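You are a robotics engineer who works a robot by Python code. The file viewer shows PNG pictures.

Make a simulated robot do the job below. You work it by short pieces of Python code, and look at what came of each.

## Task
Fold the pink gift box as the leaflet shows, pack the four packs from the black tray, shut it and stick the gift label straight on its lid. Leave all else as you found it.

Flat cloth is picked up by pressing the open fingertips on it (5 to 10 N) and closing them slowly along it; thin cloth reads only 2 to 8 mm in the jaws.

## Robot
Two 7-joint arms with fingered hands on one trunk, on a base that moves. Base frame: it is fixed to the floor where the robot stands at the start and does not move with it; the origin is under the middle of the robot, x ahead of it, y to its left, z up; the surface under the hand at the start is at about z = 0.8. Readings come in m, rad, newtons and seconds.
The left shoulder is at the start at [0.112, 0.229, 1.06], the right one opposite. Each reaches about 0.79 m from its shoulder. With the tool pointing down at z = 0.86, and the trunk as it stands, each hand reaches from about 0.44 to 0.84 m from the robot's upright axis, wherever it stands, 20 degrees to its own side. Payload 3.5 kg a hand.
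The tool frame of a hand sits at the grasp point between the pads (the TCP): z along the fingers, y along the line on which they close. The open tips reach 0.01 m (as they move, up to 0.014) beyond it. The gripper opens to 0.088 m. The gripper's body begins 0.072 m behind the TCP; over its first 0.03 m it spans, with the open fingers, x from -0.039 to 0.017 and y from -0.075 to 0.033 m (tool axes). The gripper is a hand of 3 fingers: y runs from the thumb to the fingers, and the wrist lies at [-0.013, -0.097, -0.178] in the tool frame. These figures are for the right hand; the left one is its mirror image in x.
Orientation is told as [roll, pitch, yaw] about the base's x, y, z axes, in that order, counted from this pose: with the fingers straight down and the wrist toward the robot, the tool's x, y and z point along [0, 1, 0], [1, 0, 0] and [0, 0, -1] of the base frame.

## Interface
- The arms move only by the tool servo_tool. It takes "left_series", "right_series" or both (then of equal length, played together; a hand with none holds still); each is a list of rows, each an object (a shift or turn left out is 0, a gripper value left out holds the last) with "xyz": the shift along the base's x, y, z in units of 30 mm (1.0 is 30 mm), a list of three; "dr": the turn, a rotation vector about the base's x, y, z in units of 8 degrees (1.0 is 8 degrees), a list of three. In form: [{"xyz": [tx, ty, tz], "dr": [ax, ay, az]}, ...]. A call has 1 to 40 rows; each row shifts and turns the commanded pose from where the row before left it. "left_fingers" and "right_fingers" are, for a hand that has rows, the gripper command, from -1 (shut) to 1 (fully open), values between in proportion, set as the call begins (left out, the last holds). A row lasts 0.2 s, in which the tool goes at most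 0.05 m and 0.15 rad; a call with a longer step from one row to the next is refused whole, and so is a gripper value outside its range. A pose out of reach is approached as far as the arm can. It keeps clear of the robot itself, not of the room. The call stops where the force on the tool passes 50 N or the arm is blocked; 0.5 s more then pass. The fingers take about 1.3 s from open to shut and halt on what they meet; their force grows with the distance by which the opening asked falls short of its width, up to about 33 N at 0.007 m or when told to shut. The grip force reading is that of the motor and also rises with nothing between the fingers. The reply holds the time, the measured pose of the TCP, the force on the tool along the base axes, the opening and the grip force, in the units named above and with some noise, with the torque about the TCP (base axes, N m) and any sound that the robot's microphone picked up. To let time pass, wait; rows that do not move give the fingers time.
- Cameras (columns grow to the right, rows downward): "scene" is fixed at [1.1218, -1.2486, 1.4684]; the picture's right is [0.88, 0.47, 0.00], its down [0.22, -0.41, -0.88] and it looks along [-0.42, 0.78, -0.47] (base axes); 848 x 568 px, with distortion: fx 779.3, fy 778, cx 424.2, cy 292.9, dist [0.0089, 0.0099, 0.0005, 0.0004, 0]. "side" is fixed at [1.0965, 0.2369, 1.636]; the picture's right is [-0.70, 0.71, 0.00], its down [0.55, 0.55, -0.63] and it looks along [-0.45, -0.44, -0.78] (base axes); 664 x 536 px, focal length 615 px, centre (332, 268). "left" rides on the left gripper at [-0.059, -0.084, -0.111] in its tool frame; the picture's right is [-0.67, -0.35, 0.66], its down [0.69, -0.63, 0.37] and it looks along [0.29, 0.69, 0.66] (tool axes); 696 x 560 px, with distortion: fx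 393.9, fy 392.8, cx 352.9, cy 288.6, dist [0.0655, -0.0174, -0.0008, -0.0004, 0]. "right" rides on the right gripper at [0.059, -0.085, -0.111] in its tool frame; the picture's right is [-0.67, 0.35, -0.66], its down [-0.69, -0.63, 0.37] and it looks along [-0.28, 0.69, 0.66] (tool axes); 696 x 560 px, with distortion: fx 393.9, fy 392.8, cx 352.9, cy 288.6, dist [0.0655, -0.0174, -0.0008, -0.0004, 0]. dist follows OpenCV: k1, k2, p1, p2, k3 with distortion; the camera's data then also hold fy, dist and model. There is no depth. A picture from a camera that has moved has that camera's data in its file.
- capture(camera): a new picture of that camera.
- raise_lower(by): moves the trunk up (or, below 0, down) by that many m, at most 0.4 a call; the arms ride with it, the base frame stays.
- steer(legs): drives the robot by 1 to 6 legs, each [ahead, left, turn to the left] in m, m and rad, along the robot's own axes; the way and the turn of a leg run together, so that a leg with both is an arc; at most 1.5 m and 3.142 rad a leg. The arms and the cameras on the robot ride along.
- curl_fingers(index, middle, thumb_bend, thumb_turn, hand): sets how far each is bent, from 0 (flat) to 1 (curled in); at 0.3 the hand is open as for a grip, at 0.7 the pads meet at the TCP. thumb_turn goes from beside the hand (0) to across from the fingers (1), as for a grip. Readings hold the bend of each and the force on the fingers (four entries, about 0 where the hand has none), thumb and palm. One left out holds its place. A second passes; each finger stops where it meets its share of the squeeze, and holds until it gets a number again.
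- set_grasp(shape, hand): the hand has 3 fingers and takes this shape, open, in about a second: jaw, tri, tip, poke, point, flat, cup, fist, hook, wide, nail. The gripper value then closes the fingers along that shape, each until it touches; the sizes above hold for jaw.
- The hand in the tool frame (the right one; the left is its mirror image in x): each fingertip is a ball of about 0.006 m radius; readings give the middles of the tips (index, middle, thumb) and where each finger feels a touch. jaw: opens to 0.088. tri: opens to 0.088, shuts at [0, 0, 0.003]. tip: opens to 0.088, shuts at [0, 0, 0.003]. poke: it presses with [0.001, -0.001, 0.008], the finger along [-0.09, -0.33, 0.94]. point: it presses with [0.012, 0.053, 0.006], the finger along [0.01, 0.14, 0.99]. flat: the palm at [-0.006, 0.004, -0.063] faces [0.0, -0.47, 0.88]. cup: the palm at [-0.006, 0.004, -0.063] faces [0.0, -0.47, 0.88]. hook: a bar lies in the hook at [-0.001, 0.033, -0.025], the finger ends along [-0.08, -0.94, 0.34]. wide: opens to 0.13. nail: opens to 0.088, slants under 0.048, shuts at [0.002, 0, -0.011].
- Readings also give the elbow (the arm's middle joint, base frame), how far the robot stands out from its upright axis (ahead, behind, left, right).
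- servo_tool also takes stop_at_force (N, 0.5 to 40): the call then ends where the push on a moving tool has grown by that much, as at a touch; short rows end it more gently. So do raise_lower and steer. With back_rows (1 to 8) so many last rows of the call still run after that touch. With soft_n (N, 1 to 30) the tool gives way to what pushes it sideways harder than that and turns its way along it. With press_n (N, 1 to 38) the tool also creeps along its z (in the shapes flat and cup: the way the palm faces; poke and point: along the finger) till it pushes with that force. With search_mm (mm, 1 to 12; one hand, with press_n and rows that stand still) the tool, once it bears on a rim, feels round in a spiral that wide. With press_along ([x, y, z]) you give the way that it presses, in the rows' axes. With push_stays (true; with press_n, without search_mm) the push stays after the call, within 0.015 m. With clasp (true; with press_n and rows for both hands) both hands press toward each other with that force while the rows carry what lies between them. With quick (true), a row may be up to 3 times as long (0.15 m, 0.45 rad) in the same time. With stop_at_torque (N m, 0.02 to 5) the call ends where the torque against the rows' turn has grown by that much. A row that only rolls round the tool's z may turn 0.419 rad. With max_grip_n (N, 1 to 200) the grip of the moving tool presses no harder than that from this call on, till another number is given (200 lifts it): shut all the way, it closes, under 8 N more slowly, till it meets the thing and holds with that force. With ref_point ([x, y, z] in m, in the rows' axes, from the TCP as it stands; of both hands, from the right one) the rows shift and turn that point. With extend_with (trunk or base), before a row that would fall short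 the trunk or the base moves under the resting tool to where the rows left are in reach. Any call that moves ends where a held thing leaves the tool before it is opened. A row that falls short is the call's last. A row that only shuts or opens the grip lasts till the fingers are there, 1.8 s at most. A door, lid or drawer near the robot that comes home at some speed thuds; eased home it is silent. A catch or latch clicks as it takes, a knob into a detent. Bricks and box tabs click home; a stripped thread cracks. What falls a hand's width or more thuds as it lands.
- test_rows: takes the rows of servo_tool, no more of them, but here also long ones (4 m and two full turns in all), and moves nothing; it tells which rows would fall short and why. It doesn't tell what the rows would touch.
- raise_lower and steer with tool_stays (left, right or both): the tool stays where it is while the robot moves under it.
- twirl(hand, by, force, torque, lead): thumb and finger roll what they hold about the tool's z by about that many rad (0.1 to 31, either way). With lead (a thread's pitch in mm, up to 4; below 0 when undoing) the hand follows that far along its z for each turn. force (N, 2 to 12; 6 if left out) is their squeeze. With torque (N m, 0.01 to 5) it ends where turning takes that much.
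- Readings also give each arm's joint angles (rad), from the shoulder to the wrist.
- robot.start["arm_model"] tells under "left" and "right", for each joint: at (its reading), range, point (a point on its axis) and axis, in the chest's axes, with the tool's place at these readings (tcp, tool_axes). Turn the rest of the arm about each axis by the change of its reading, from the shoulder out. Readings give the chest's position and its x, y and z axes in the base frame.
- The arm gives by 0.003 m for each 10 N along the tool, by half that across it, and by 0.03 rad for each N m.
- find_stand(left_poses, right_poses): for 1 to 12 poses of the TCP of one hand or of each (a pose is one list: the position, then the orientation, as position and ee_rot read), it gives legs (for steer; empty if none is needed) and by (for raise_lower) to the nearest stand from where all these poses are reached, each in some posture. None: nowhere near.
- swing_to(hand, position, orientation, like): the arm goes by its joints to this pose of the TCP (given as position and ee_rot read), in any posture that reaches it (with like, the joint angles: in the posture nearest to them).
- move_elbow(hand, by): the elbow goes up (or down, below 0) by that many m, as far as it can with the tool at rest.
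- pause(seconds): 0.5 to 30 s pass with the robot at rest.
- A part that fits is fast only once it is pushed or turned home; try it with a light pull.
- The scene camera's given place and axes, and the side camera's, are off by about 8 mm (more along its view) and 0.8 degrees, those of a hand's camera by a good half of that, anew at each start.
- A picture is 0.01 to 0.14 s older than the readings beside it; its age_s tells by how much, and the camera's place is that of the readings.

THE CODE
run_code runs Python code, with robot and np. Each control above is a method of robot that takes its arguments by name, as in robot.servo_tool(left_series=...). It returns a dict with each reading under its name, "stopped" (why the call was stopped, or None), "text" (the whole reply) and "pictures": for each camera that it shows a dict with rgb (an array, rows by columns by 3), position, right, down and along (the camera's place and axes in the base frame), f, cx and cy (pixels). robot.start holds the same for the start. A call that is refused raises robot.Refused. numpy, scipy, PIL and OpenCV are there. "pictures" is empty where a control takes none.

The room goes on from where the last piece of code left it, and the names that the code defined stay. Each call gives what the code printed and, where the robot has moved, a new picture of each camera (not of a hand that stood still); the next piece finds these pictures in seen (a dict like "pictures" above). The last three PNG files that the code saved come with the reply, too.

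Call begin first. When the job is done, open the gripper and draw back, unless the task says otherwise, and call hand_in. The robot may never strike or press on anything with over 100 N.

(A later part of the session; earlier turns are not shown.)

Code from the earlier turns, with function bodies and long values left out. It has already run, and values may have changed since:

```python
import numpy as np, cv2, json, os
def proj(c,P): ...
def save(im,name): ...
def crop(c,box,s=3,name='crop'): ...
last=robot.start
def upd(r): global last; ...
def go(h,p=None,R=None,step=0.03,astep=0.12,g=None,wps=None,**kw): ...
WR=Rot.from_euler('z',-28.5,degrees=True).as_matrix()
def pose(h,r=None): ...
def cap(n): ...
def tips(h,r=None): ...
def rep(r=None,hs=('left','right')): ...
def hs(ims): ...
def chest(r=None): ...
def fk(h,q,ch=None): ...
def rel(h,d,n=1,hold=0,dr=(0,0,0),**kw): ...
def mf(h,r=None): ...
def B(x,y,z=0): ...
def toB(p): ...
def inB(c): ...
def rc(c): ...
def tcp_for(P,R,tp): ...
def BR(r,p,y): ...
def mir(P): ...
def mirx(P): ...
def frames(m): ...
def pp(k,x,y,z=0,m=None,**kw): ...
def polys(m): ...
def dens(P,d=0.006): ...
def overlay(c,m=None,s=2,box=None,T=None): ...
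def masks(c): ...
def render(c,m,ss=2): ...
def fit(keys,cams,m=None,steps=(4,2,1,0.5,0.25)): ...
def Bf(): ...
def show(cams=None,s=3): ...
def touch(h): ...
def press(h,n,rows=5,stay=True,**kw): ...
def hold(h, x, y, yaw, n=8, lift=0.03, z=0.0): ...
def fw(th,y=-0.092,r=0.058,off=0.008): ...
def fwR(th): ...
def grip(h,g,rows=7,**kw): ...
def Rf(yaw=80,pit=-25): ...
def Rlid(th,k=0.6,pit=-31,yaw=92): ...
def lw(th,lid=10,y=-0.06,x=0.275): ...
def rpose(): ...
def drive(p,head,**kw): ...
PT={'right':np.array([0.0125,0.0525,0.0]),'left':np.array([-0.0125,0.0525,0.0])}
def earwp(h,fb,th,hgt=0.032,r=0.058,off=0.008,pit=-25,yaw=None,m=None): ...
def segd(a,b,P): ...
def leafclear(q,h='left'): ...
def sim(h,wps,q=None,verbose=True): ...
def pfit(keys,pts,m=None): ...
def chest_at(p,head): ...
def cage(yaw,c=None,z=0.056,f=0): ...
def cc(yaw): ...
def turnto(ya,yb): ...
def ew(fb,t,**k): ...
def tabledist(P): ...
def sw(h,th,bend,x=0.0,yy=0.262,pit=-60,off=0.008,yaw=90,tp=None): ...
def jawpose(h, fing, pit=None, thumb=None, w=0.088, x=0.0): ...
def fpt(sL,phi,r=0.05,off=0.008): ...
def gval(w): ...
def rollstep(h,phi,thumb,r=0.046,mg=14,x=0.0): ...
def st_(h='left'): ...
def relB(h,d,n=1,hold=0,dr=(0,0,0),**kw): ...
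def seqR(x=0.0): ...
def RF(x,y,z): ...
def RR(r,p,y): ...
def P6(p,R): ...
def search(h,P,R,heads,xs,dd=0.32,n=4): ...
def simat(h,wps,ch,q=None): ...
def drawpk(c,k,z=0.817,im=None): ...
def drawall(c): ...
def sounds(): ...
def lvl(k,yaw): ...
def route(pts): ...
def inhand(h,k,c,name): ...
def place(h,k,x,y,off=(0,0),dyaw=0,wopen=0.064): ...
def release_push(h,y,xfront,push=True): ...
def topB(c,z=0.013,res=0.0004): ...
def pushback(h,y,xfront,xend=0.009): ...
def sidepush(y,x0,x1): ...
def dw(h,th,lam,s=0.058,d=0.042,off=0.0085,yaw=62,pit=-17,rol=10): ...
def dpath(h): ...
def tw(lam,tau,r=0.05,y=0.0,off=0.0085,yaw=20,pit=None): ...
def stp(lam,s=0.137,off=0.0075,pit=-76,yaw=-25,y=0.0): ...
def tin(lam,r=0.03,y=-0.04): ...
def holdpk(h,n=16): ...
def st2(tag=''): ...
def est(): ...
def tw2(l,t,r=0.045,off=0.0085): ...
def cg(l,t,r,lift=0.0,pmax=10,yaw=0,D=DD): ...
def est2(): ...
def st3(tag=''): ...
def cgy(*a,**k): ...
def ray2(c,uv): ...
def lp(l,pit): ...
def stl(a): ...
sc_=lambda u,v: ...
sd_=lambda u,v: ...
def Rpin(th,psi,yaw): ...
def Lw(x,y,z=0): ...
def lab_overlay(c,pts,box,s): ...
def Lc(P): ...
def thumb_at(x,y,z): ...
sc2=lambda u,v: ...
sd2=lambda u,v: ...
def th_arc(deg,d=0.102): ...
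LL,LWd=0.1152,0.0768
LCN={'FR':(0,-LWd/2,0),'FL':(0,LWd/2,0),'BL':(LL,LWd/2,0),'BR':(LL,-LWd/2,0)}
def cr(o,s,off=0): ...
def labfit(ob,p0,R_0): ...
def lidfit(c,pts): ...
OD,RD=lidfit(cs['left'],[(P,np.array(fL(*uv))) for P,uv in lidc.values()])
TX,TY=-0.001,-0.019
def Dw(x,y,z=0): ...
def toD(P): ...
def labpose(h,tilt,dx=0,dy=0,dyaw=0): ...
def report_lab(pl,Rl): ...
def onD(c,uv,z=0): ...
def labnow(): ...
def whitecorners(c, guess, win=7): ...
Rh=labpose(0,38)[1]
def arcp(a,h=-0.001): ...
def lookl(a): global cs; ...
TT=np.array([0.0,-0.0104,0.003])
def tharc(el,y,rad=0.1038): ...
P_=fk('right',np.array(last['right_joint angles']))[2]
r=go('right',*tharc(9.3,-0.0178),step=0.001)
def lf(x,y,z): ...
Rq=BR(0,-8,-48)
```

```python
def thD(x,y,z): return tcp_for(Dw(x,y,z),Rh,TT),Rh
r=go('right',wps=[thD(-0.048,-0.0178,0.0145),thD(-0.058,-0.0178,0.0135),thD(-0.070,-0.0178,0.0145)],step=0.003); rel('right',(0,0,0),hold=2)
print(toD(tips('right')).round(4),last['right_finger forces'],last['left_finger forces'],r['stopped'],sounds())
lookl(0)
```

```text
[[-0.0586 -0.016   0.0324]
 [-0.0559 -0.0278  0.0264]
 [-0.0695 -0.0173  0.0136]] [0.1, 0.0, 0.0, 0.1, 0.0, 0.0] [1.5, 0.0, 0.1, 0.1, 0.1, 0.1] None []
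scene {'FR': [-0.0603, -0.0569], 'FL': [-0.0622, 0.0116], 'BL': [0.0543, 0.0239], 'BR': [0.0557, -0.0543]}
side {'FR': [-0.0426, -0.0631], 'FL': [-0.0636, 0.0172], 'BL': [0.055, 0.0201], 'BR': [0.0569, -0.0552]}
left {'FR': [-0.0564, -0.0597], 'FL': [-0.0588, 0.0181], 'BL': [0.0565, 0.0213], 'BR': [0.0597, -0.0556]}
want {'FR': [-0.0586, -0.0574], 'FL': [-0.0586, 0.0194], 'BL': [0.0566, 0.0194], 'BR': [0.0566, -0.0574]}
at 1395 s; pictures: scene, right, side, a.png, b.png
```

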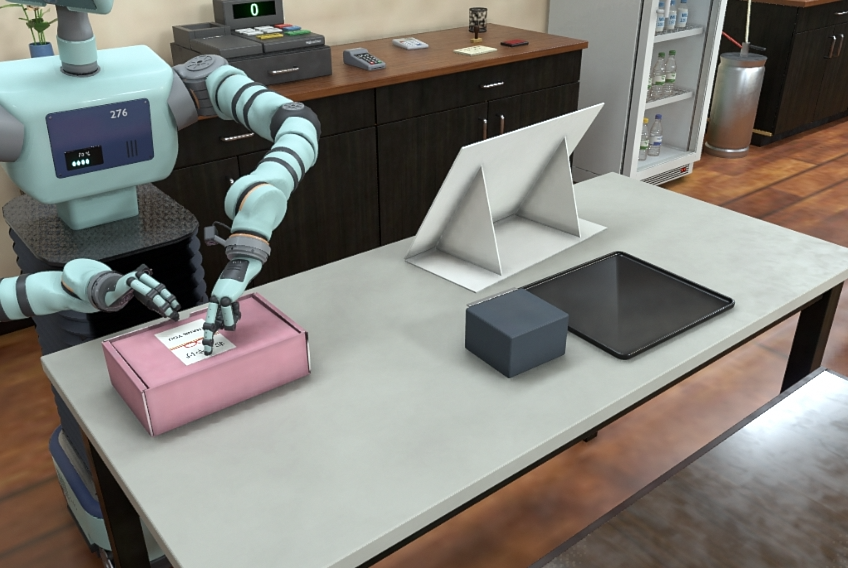

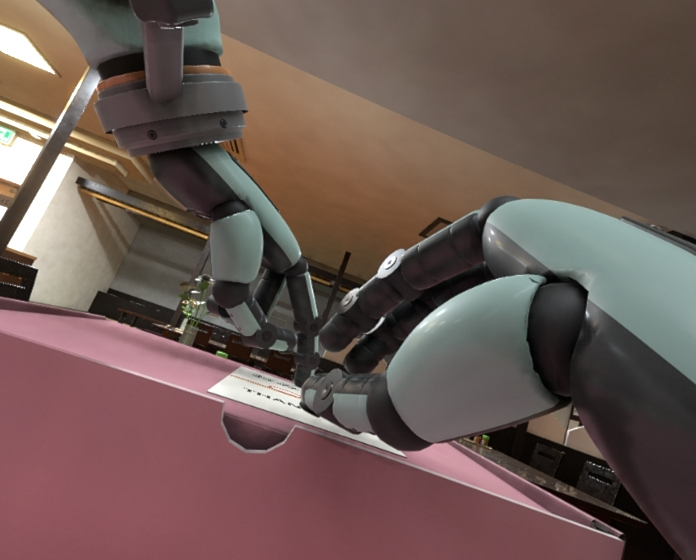

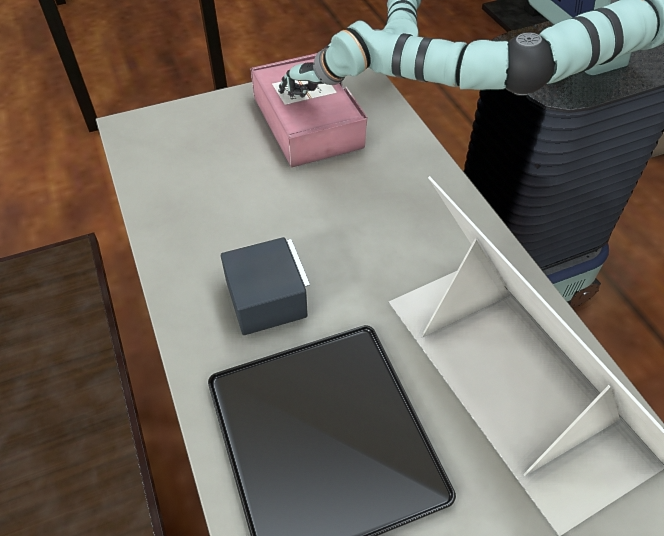

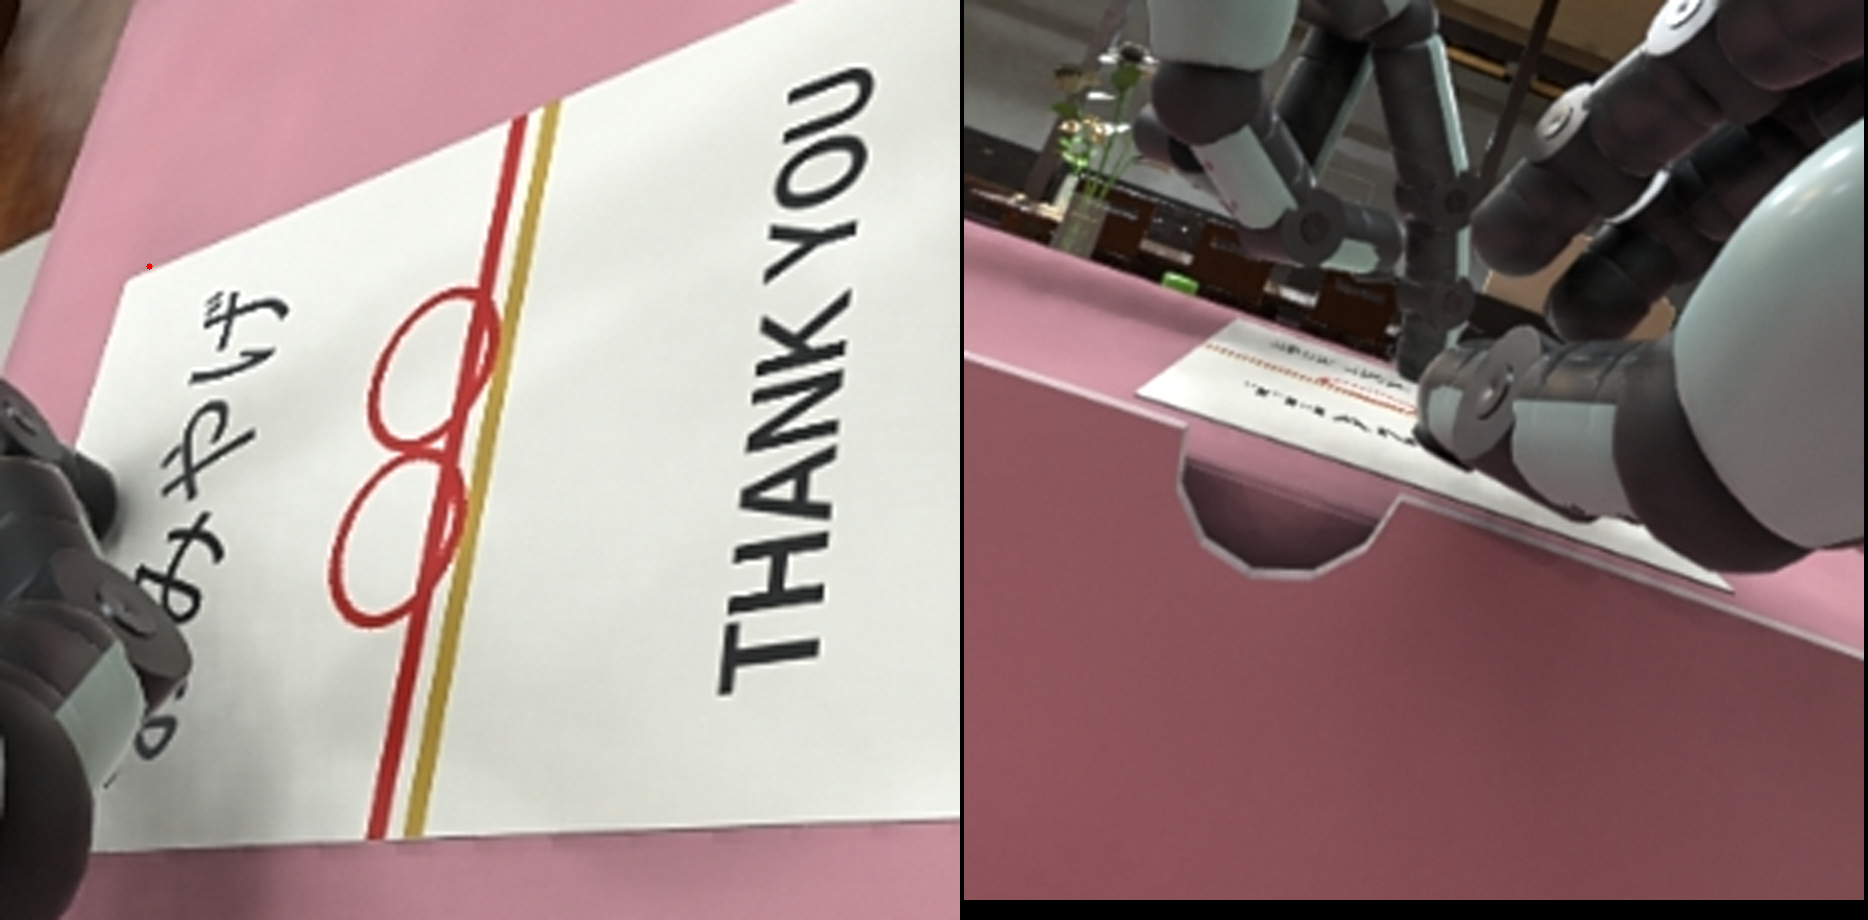

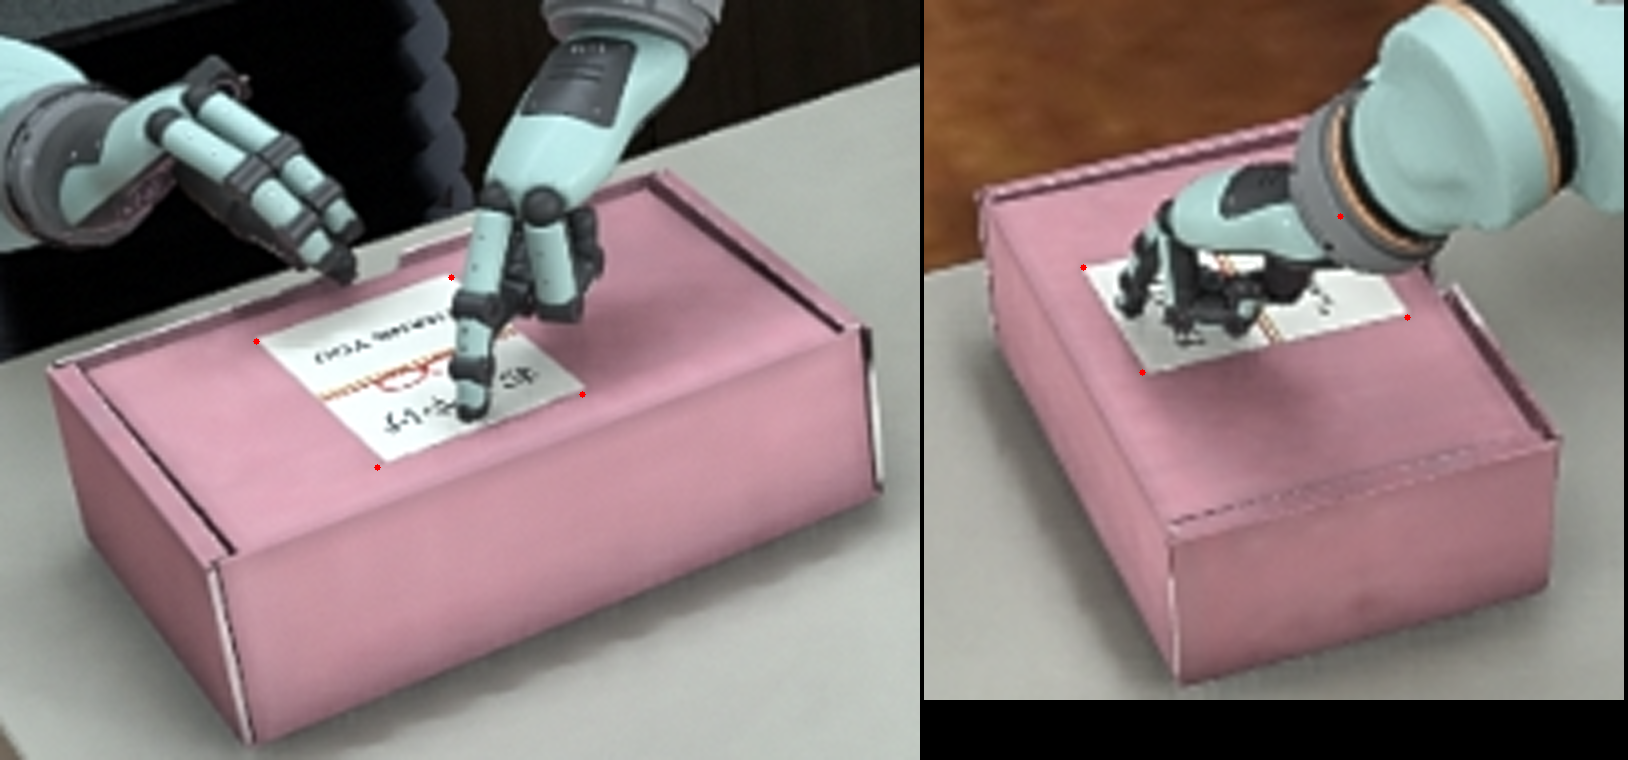

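```python
p,R=pose('right')
wr=[(p+[-0.01,0,0.03],R),(B(-0.09,-0.08,0.17),BR(0,-35,35)),(B(-0.05,-0.13,0.17),BR(0,-3,55))]
simat('right',wr,chest())
go('right',wps=wr,step=0.02); grip('right',1,7); upd(robot.set_grasp(shape='point',hand='right')); rep()
cs={n:cap(n) for n in ['scene','side','left','right']}
def topD(c,res=0.0003,xr=(-0.1,0.1),yr=(-0.135,0.135),z=0.0):
    xs=np.arange(xr[1],xr[0],-res); ys=np.arange(yr[1],yr[0],-res); X,Y=np.meshgrid(xs,ys,indexing='ij')
    P=OD+np.stack([X,Y,np.full_like(X,z)],-1).reshape(-1,3)@RD.T; uv=proj(c,P).reshape(*X.shape,2).astype(np.float32)
    return cv2.remap(c['rgb'],uv[...,0],uv[...,1],cv2.INTER_CUBIC)
save(hs([topD(cs['right']),topD(cs['left'])]),'a')
```

```text
[ 0.71  0.72 -0.81  2.02 -0.52 -1.03  2.13] e0.000 d0.360 elb [-0.28 -0.53  0.88] wr [-0.16 -0.27  0.91] leaf 0.456 zmin 0.88
[ 1.36  1.4  -1.21  2.13  0.5  -0.52  1.43] e0.000 d0.336 elb [-0.25 -0.62  1.11] wr [-0.11 -0.38  1.06] leaf 0.464 zmin 0.91
[ 1.92  1.23 -1.71  1.5   2.46 -0.87 -0.29] e0.000 d0.468 elb [-0.21 -0.56  1.19] wr [ 0.02 -0.4   1.15] leaf 0.527 zmin 1.14
t 1403.4 stopped None
left [ 0.1173 -0.1333  0.8719] [  0.1  -8.3 -42.5] F [-0.2 -0.5  1.5] w 0.0 g 0.0 ff [1.4, 0.0, 0.0, 0.0, 0.0, 0.1] elb [-0.2   0.13  1.07]
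right [ 0.0618 -0.2974  0.9723] [ 0.3 -3.  60.4] F [ 0.2  0.2 -0.4] w 0.0003 g 0.1 ff [0.0, 0.0, 0.0, 0.0, 0.1, 0.0] elb [-0.21 -0.57  1.19]
  > left_touch: [[-0.0109, 0.0518, 0.0058], -, -]
  > stops so far: 1
at 1403 s; pictures: scene, right, left, side, a.png
```

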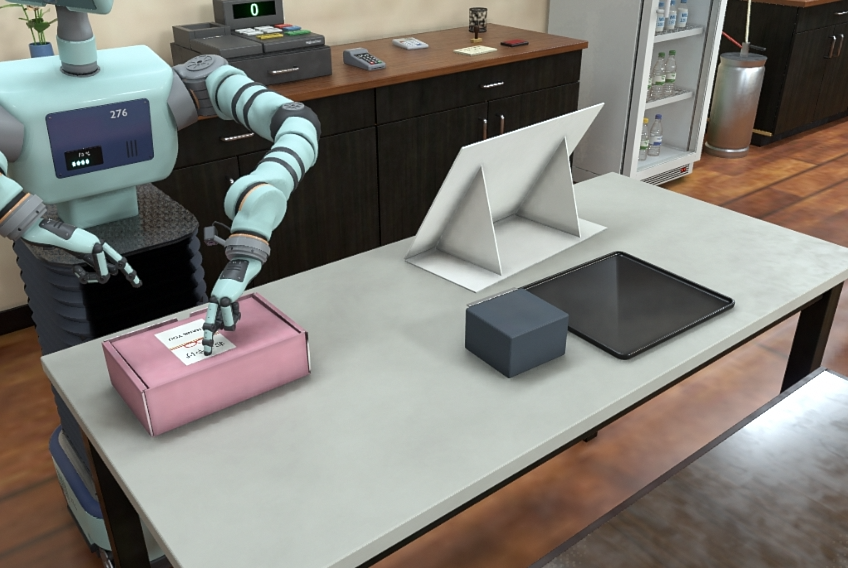

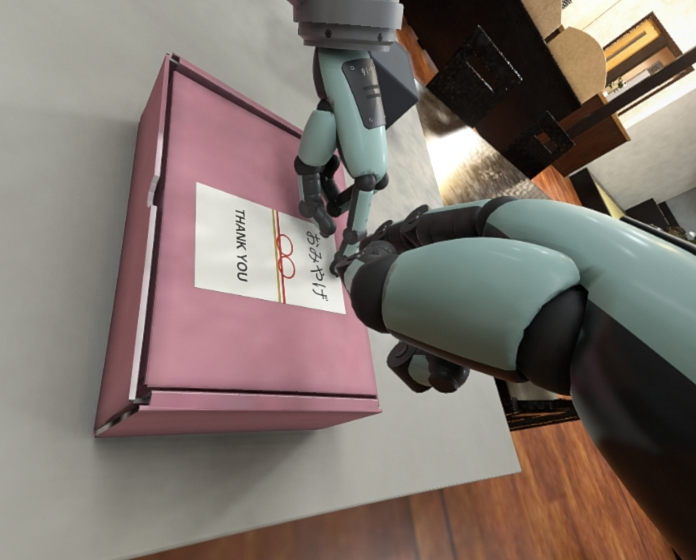

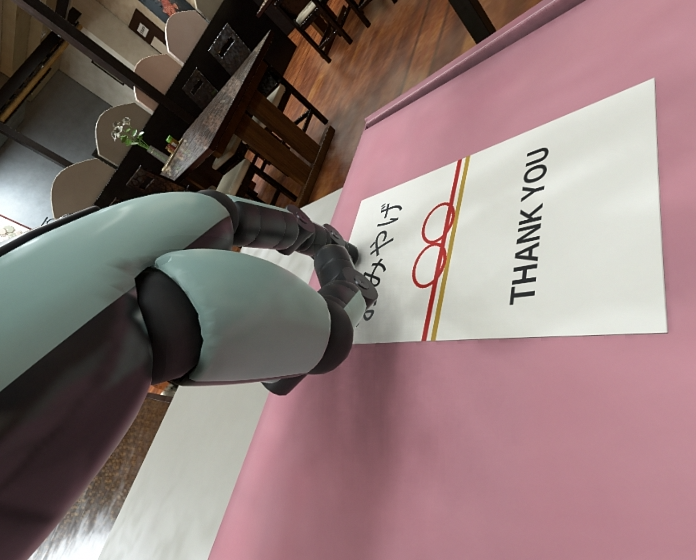

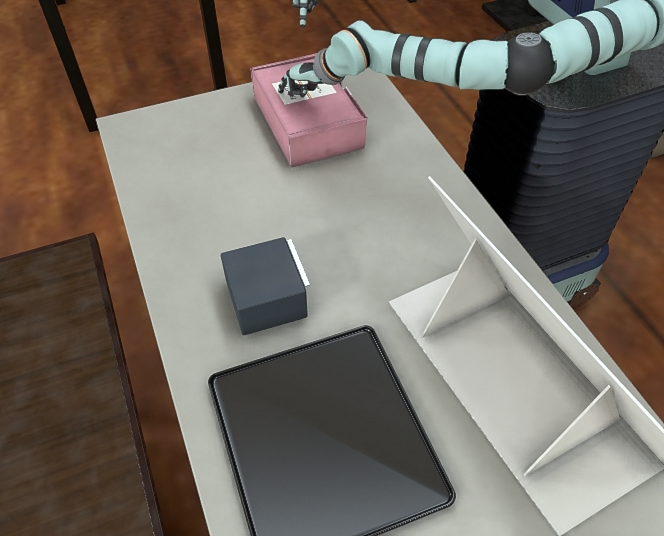

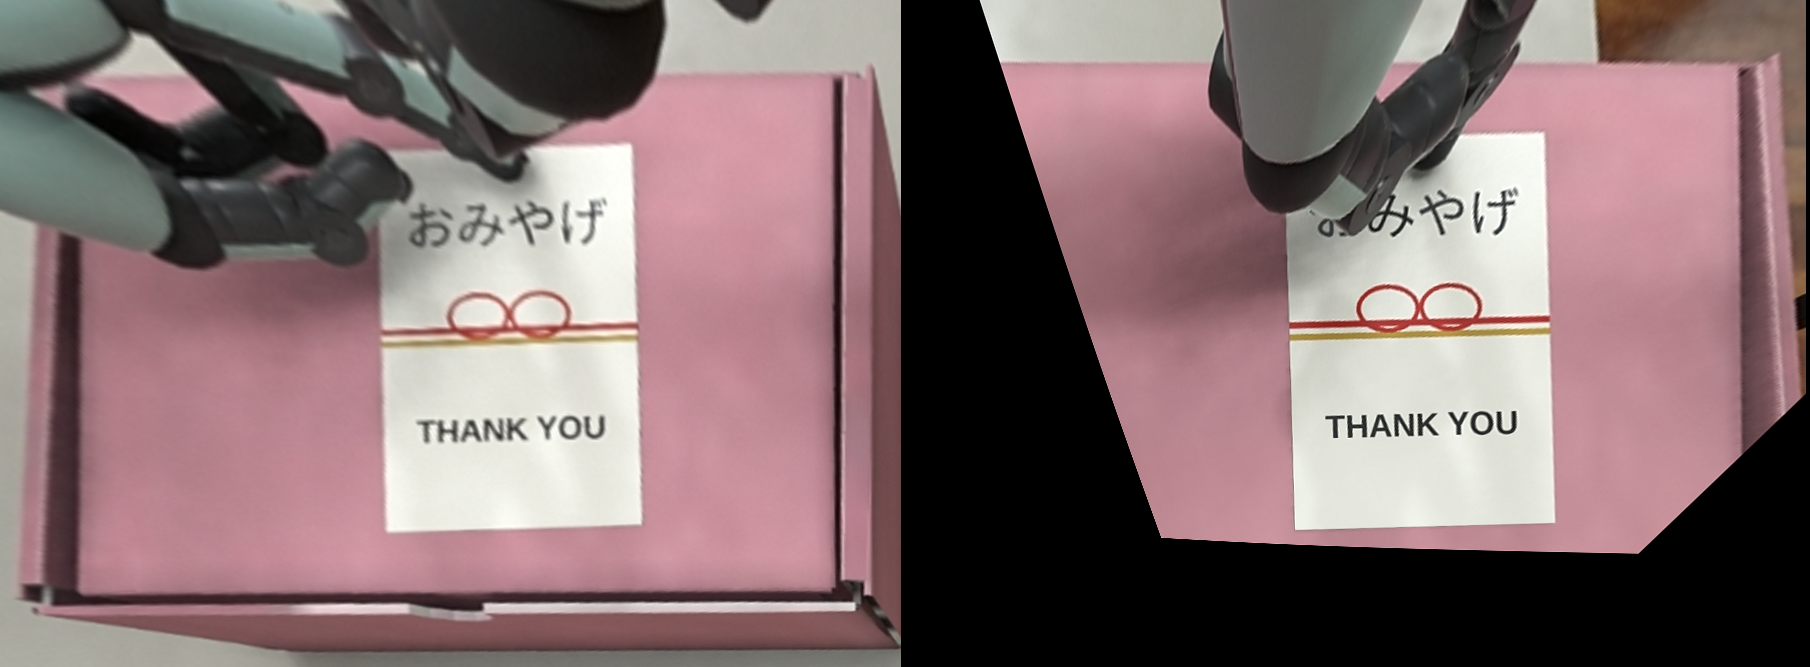

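```python
def measure_lab(c):
    Pg={k:Dw(TX-LL/2+v[0],TY+v[1],0.0006) for k,v in LCN.items()}
    o=whitecorners(c,{k:proj(c,P)[0] for k,P in Pg.items()},win=9); return {k:onD(c,o[k],0.0006)[:2].round(4).tolist() for k in o}
print(measure_lab(cs['right']),toD(tips('left'))[0].round(4))
for i in range(2):
    rel('left',RD@np.array([0,-0.0022,0]),n=2,hold=2); print(toD(tips('left'))[0].round(4),last['left_finger forces'][0],mf('left').round(1),sounds())
    c=cap('right'); print(measure_lab(c))
save(hs([topD(cs['right']),topD(c)]),'a')
```

```text
{'FR': [-0.0575, -0.0576], 'FL': [-0.0597, 0.0188], 'BL': [0.0544, 0.0206], 'BR': [0.0563, -0.0549]} [ 0.0503 -0.0177  0.0038]
[ 0.0482 -0.02    0.0058] 1.4 [0.2 0.3 1.3] []
{'FR': [-0.0574, -0.0576], 'FL': [-0.0597, 0.0188], 'BL': [0.0564, 0.0212], 'BR': [0.0509, -0.055]}
[ 0.0485 -0.0223  0.0061] 0.9 [-0.1  0.7  0.9] []
{'FR': [-0.0576, -0.0577], 'FL': [-0.0599, 0.0189], 'BL': [0.0554, 0.0211], 'BR': [0.0508, -0.0552]}
at 1405 s; pictures: scene, left, side, a.png
```

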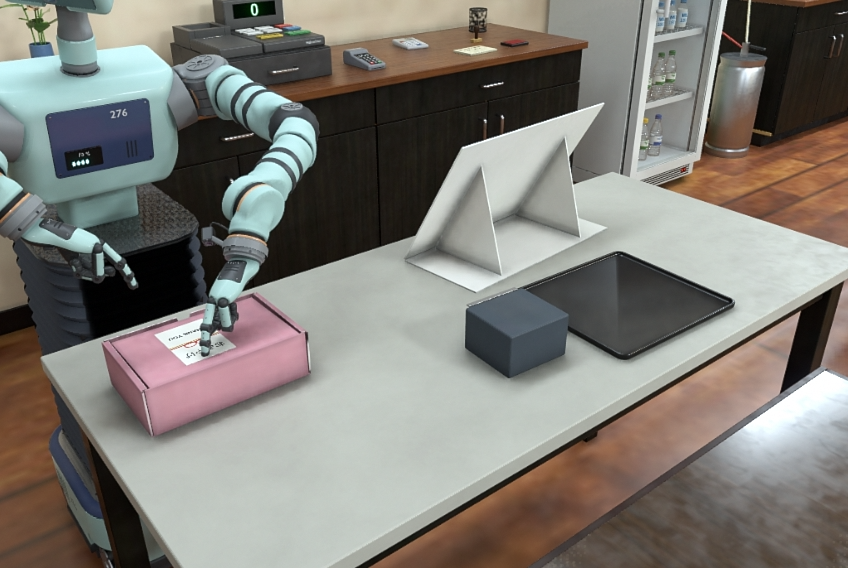

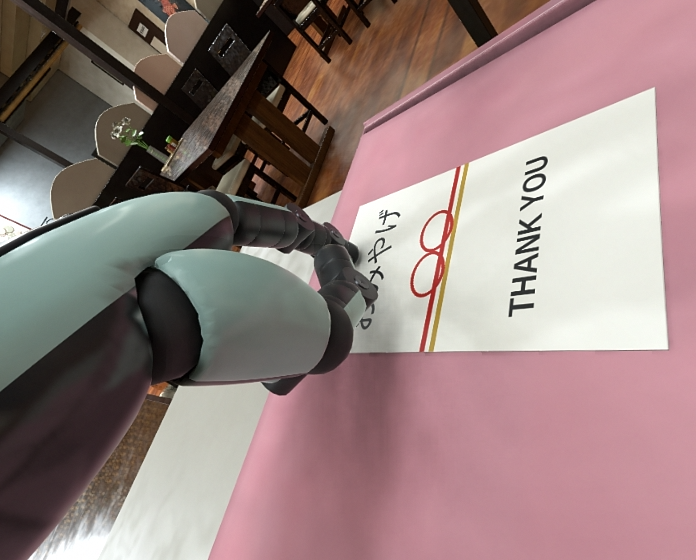

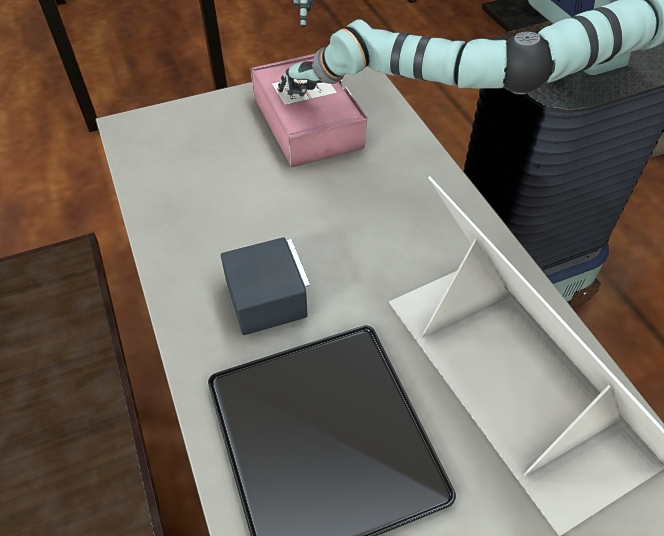

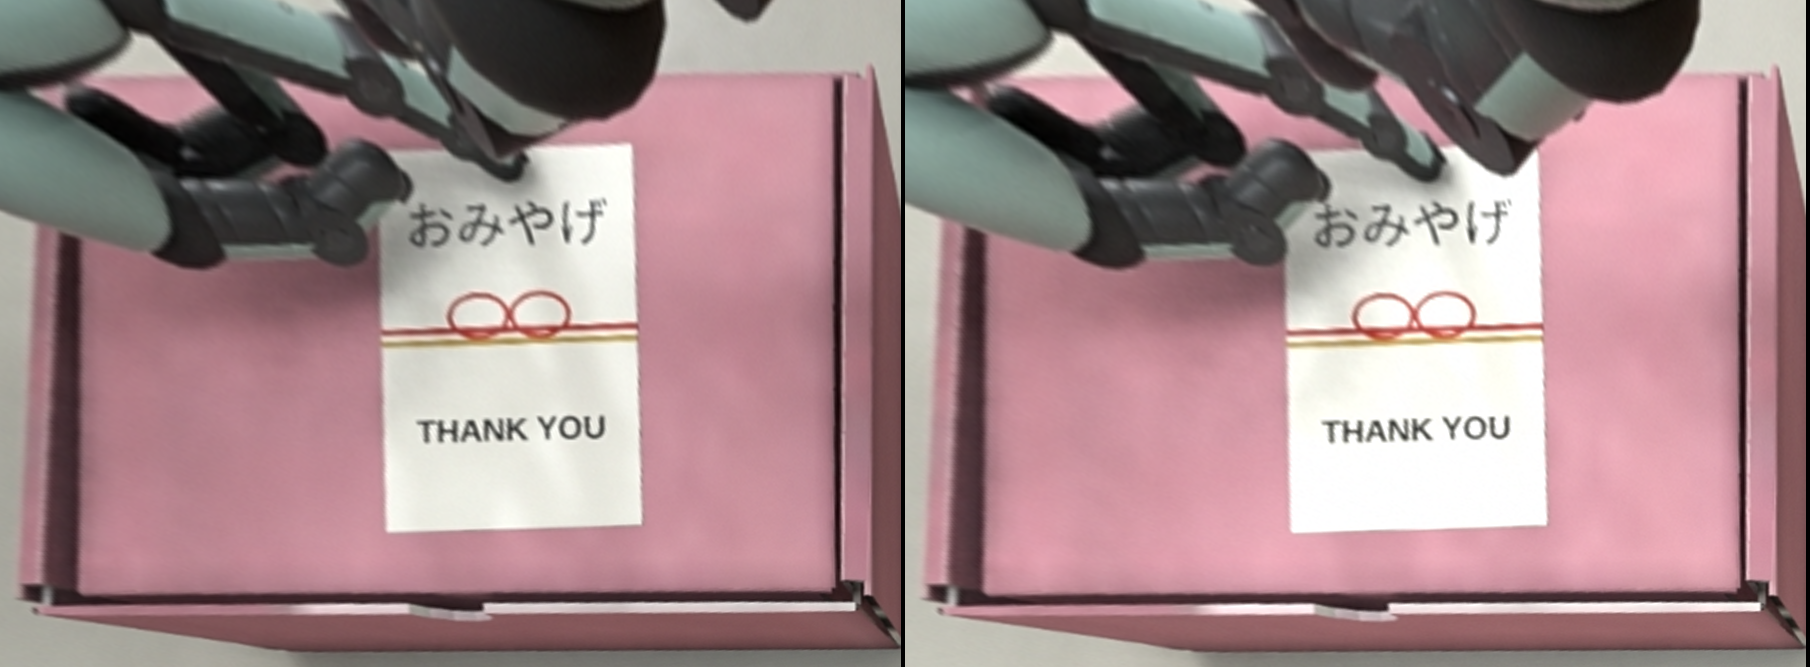

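```python
print(last['right_fingertips'],last['right_bend'])
press('left',6,rows=6,stay=False,press_along=[0,0,-1]); print(toD(tips('left'))[0].round(4),last['left_finger forces'][0],sounds())
rel('left',(0,0,0.03),n=3)
go('left',wps=[lf(0.03,0.085,0.035),lf(0.03,0.085,0.010)],step=0.015)
press('left',8,rows=8,press_along=[0,0,-1]); print(toD(tips('left'))[0].round(4),last['left_finger forces'][0])
Rr_=BR(0,-8,42)
def rf(x,y,z): return tcp_for(Dw(x,y,z),Rr_,PT['right']),Rr_
simat('right',[rf(0.02,-0.02,0.04),rf(0.05,0.012,0.006),rf(0.05,-0.048,0.006),rf(-0.05,-0.048,0.006),rf(-0.05,0.012,0.006)],chest())
go('right',*rf(0.02,-0.018,0.03),step=0.02)
for x,y in [(0.022,-0.018),(-0.002,-0.018),(-0.026,-0.019),(-0.048,-0.019)]:
    go('right',wps=[rf(x,y,0.02),rf(x,y,0.009)],step=0.01)
    press('right',6,rows=7,stay=False,press_along=[0,0,-1]); print(toD(tips('right'))[0].round(4),last['right_finger forces'][0],last['left_finger forces'][0],last['stopped'],sounds())
    go('right',*rf(x,y,0.02),step=0.01)
rep()
```

```text
[[0.012, 0.0519, -0.0006], [-0.0086, -0.0063, -0.048], [0.0153, 0.0263, -0.0231]] [0.29, 1.0, 0.98, 0.87]
[ 0.0482 -0.0235  0.0042] 4.9 []
[0.0329 0.0873 0.0044] 8.1
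[ 1.95  1.01 -1.93  1.5   2.03 -0.4   0.12] e0.000 d0.470 elb [-0.18 -0.5   1.18] wr [ 0.02 -0.32  1.07] leaf 0.505 zmin 1.18
[ 1.84  0.84 -1.86  1.28  2.08 -0.42  0.05] e0.000 d0.506 elb [-0.16 -0.46  1.15] wr [ 0.05 -0.29  1.04] leaf 0.480 zmin 1.15
[ 1.75  0.98 -1.75  1.3   2.17 -0.49 -0.13] e0.000 d0.503 elb [-0.17 -0.51  1.13] wr [ 0.05 -0.35  1.04] leaf 0.488 zmin 1.13
[ 2.01  1.15 -2.12  1.82  1.29 -0.22  0.76] e0.000 d0.406 elb [-0.2  -0.54  1.2 ] wr [-0.05 -0.36  1.03] leaf 0.528 zmin 1.14
[ 1.93  1.04 -1.95  1.81  1.16 -0.39  1.01] e0.000 d0.409 elb [-0.18 -0.51  1.18] wr [-0.05 -0.3   1.03] leaf 0.468 zmin 1.18
[ 0.0236 -0.0203  0.0041] 5.8 7.2 None []
[ 0.0002 -0.0186  0.0031] 6.3 7.9 None []
[-0.0271 -0.0166  0.0048] 5.3 7.2 None []
[-0.0462 -0.0185  0.0033] 5.8 7.3 None []
t 1431.0 stopped None
left [ 0.0913 -0.0295  0.8698] [ -0.1  -8.7 -42.8] F [-0.4  0.1  7.7] w 0.0 g 0.0 ff [8.0, 0.0, 0.0, 0.1, 0.0, 0.0] elb [-0.23  0.23  1.06]
right [ 0.0247 -0.2319  0.8818] [ 0.2 -7.4 47.5] F [-0.1  0.6 -0.1] w 0.0 g 0.0 ff [0.0, 0.1, 0.1, 0.1, 0.0, 0.0] elb [-0.19 -0.53  1.19]
  > left_still pressing with: 8
  > left_touch: [[-0.0121, 0.0523, 0.0043], -, -]
  > right joints allow a turn about the tool's z of: [0.0, 0.0]
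  > stops so far: 1
at 1431 s; pictures: scene, right, left, side
```

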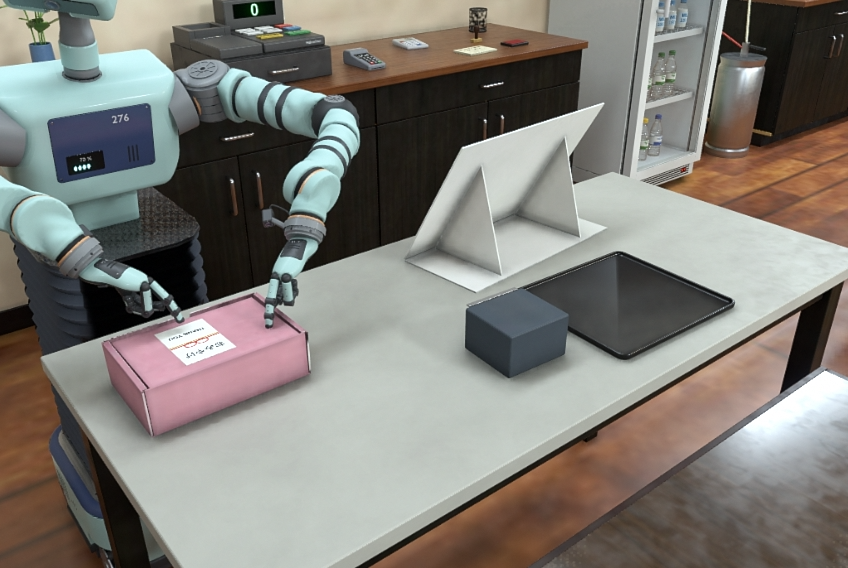

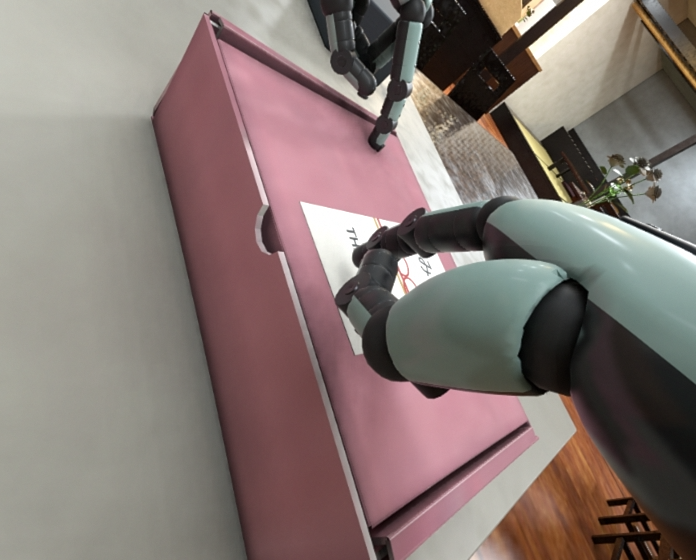

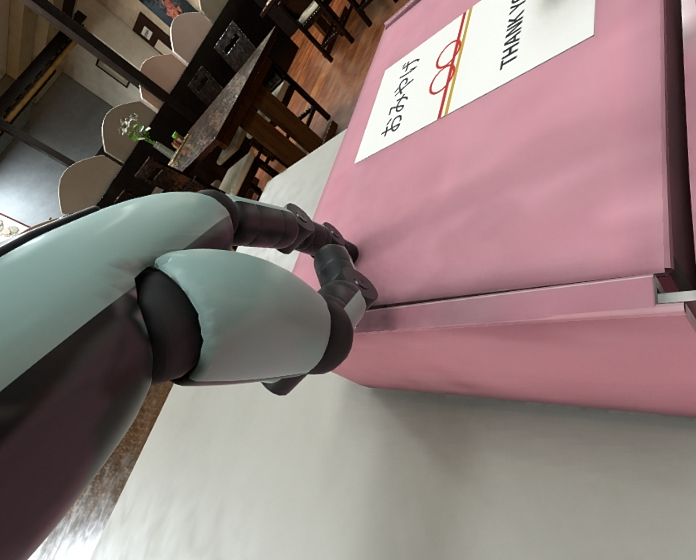

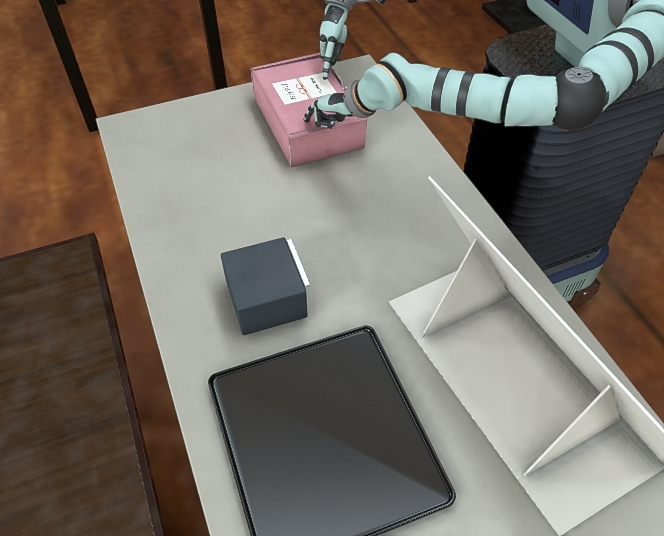

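```python
Rr_=BR(0,-5,24)
def wipe(y,n=5):
    go('right',wps=[rf(-0.0,y,0.025),rf(0.05,y+0.001,0.02),rf(0.05,y+0.001,0.008)],step=0.015)
    press('right',n,rows=6,stay=False,press_along=[0,0,-1])
    r=rel('right',RD@np.array([-0.103,-0.0026,0]),n=16,hold=1,press_n=n,press_along=[0,0,-1])
    print(y,toD(tips('right'))[0].round(4),last['right_finger forces'][0],(np.array(last['right_wrist_force'])@WR).round(1),'L',last['left_finger forces'][0],r['stopped'],sounds())
    rel('right',(0,0,0.02),n=2)
c=cap('left'); b0=topD(c)
wipe(-0.018)
c=cap('left'); save(hs([b0,topD(c)]),'a')
```

```text
-0.018 [-0.0523 -0.024   0.0058] 4.8 [ 1.2 -0.1  4.3] L 8.7 None []
at 1440 s; pictures: scene, right, side, a.png
```

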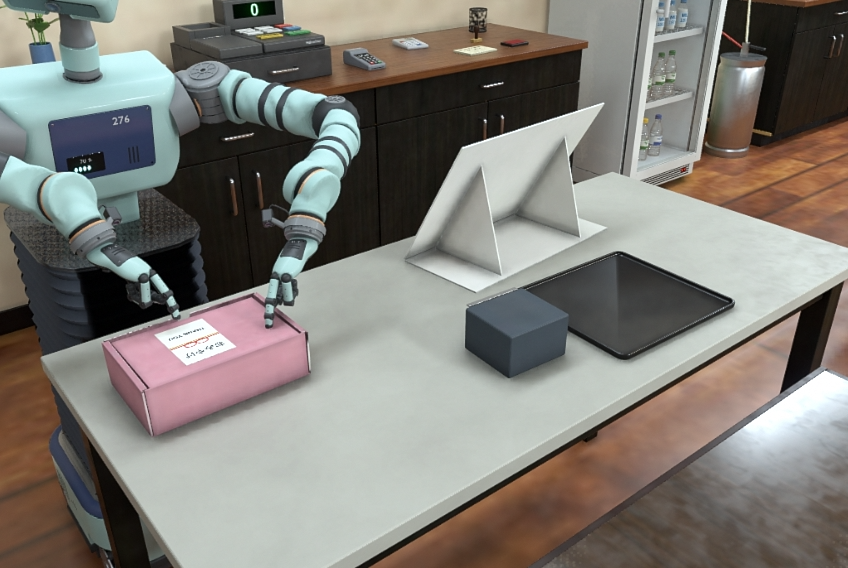

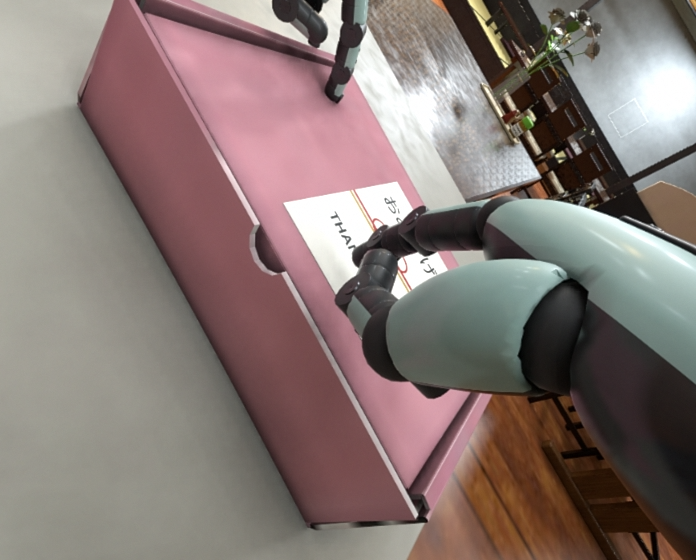

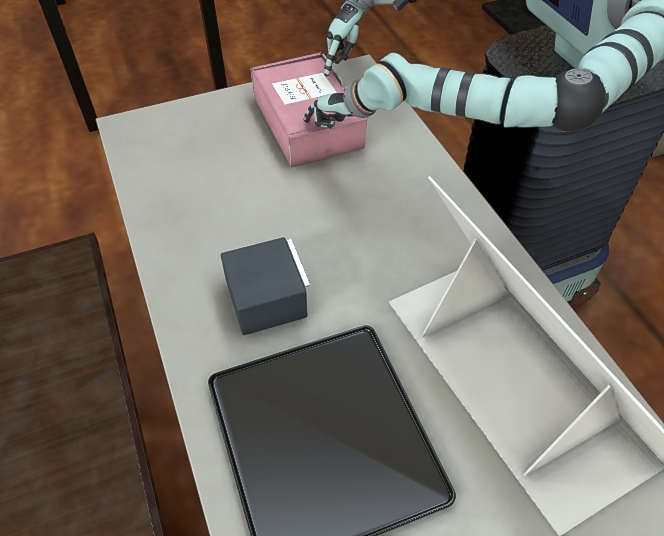

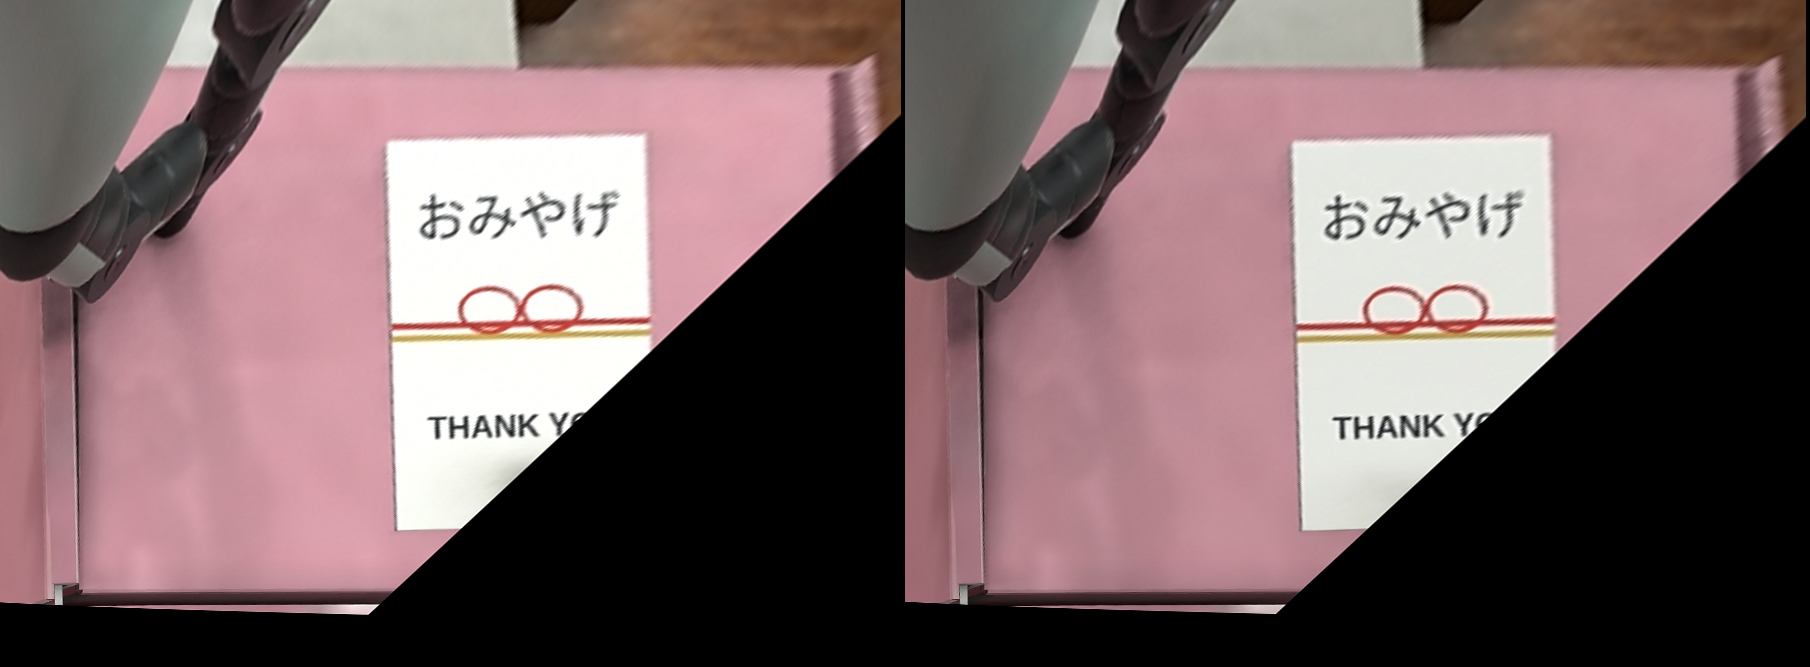

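```python
for y in (-0.003,-0.033,0.012,-0.047):
    wipe(y)
    if last['stopped']: break
rel('left',(0,0,0.03),n=4)
go('right',wps=[(B(-0.05,-0.13,0.17),BR(0,-3,55))],step=0.02)
go('left',wps=[(B(-0.03,0.12,0.19),BR(0,-3,-62))],step=0.02)
upd(robot.pause(seconds=10))
cs={n:cap(n) for n in ['scene','side','left','right']}
print(measure_lab(cs['right']),measure_lab(cs['left']))
save(hs([topD(cs['right']),topD(cs['left'])]),'a')
save(hs([crop(cs['scene'],(90,270,320,440),4,None),crop(cs['side'],(240,40,380,170),5,None)]),'b')
```

```text
-0.003 [-0.0522 -0.0055  0.0049] 4.5 [0.5 0.3 3.8] L 7.9 None []
-0.033 [-0.0537 -0.0352  0.0043] 4.4 [ 1.2 -0.5  4.2] L 8.2 None []
0.012 [-0.0526  0.0097  0.0043] 5.6 [1.1 0.5 5.6] L 7.0 None []
-0.047 [-0.0526 -0.0514  0.0039] 4.5 [ 1.4 -0.1  4.8] L 8.0 None []
{'FR': [-0.0577, -0.057], 'FL': [-0.0598, 0.0197], 'BL': [0.0564, 0.0221], 'BR': [0.0542, -0.0542]} {'FR': [-0.0568, -0.0568], 'FL': [-0.059, 0.0192], 'BL': [0.0552, 0.0225], 'BR': [0.0571, -0.0535]}
at 1489 s; pictures: scene, right, left, side, a.png, b.png
```

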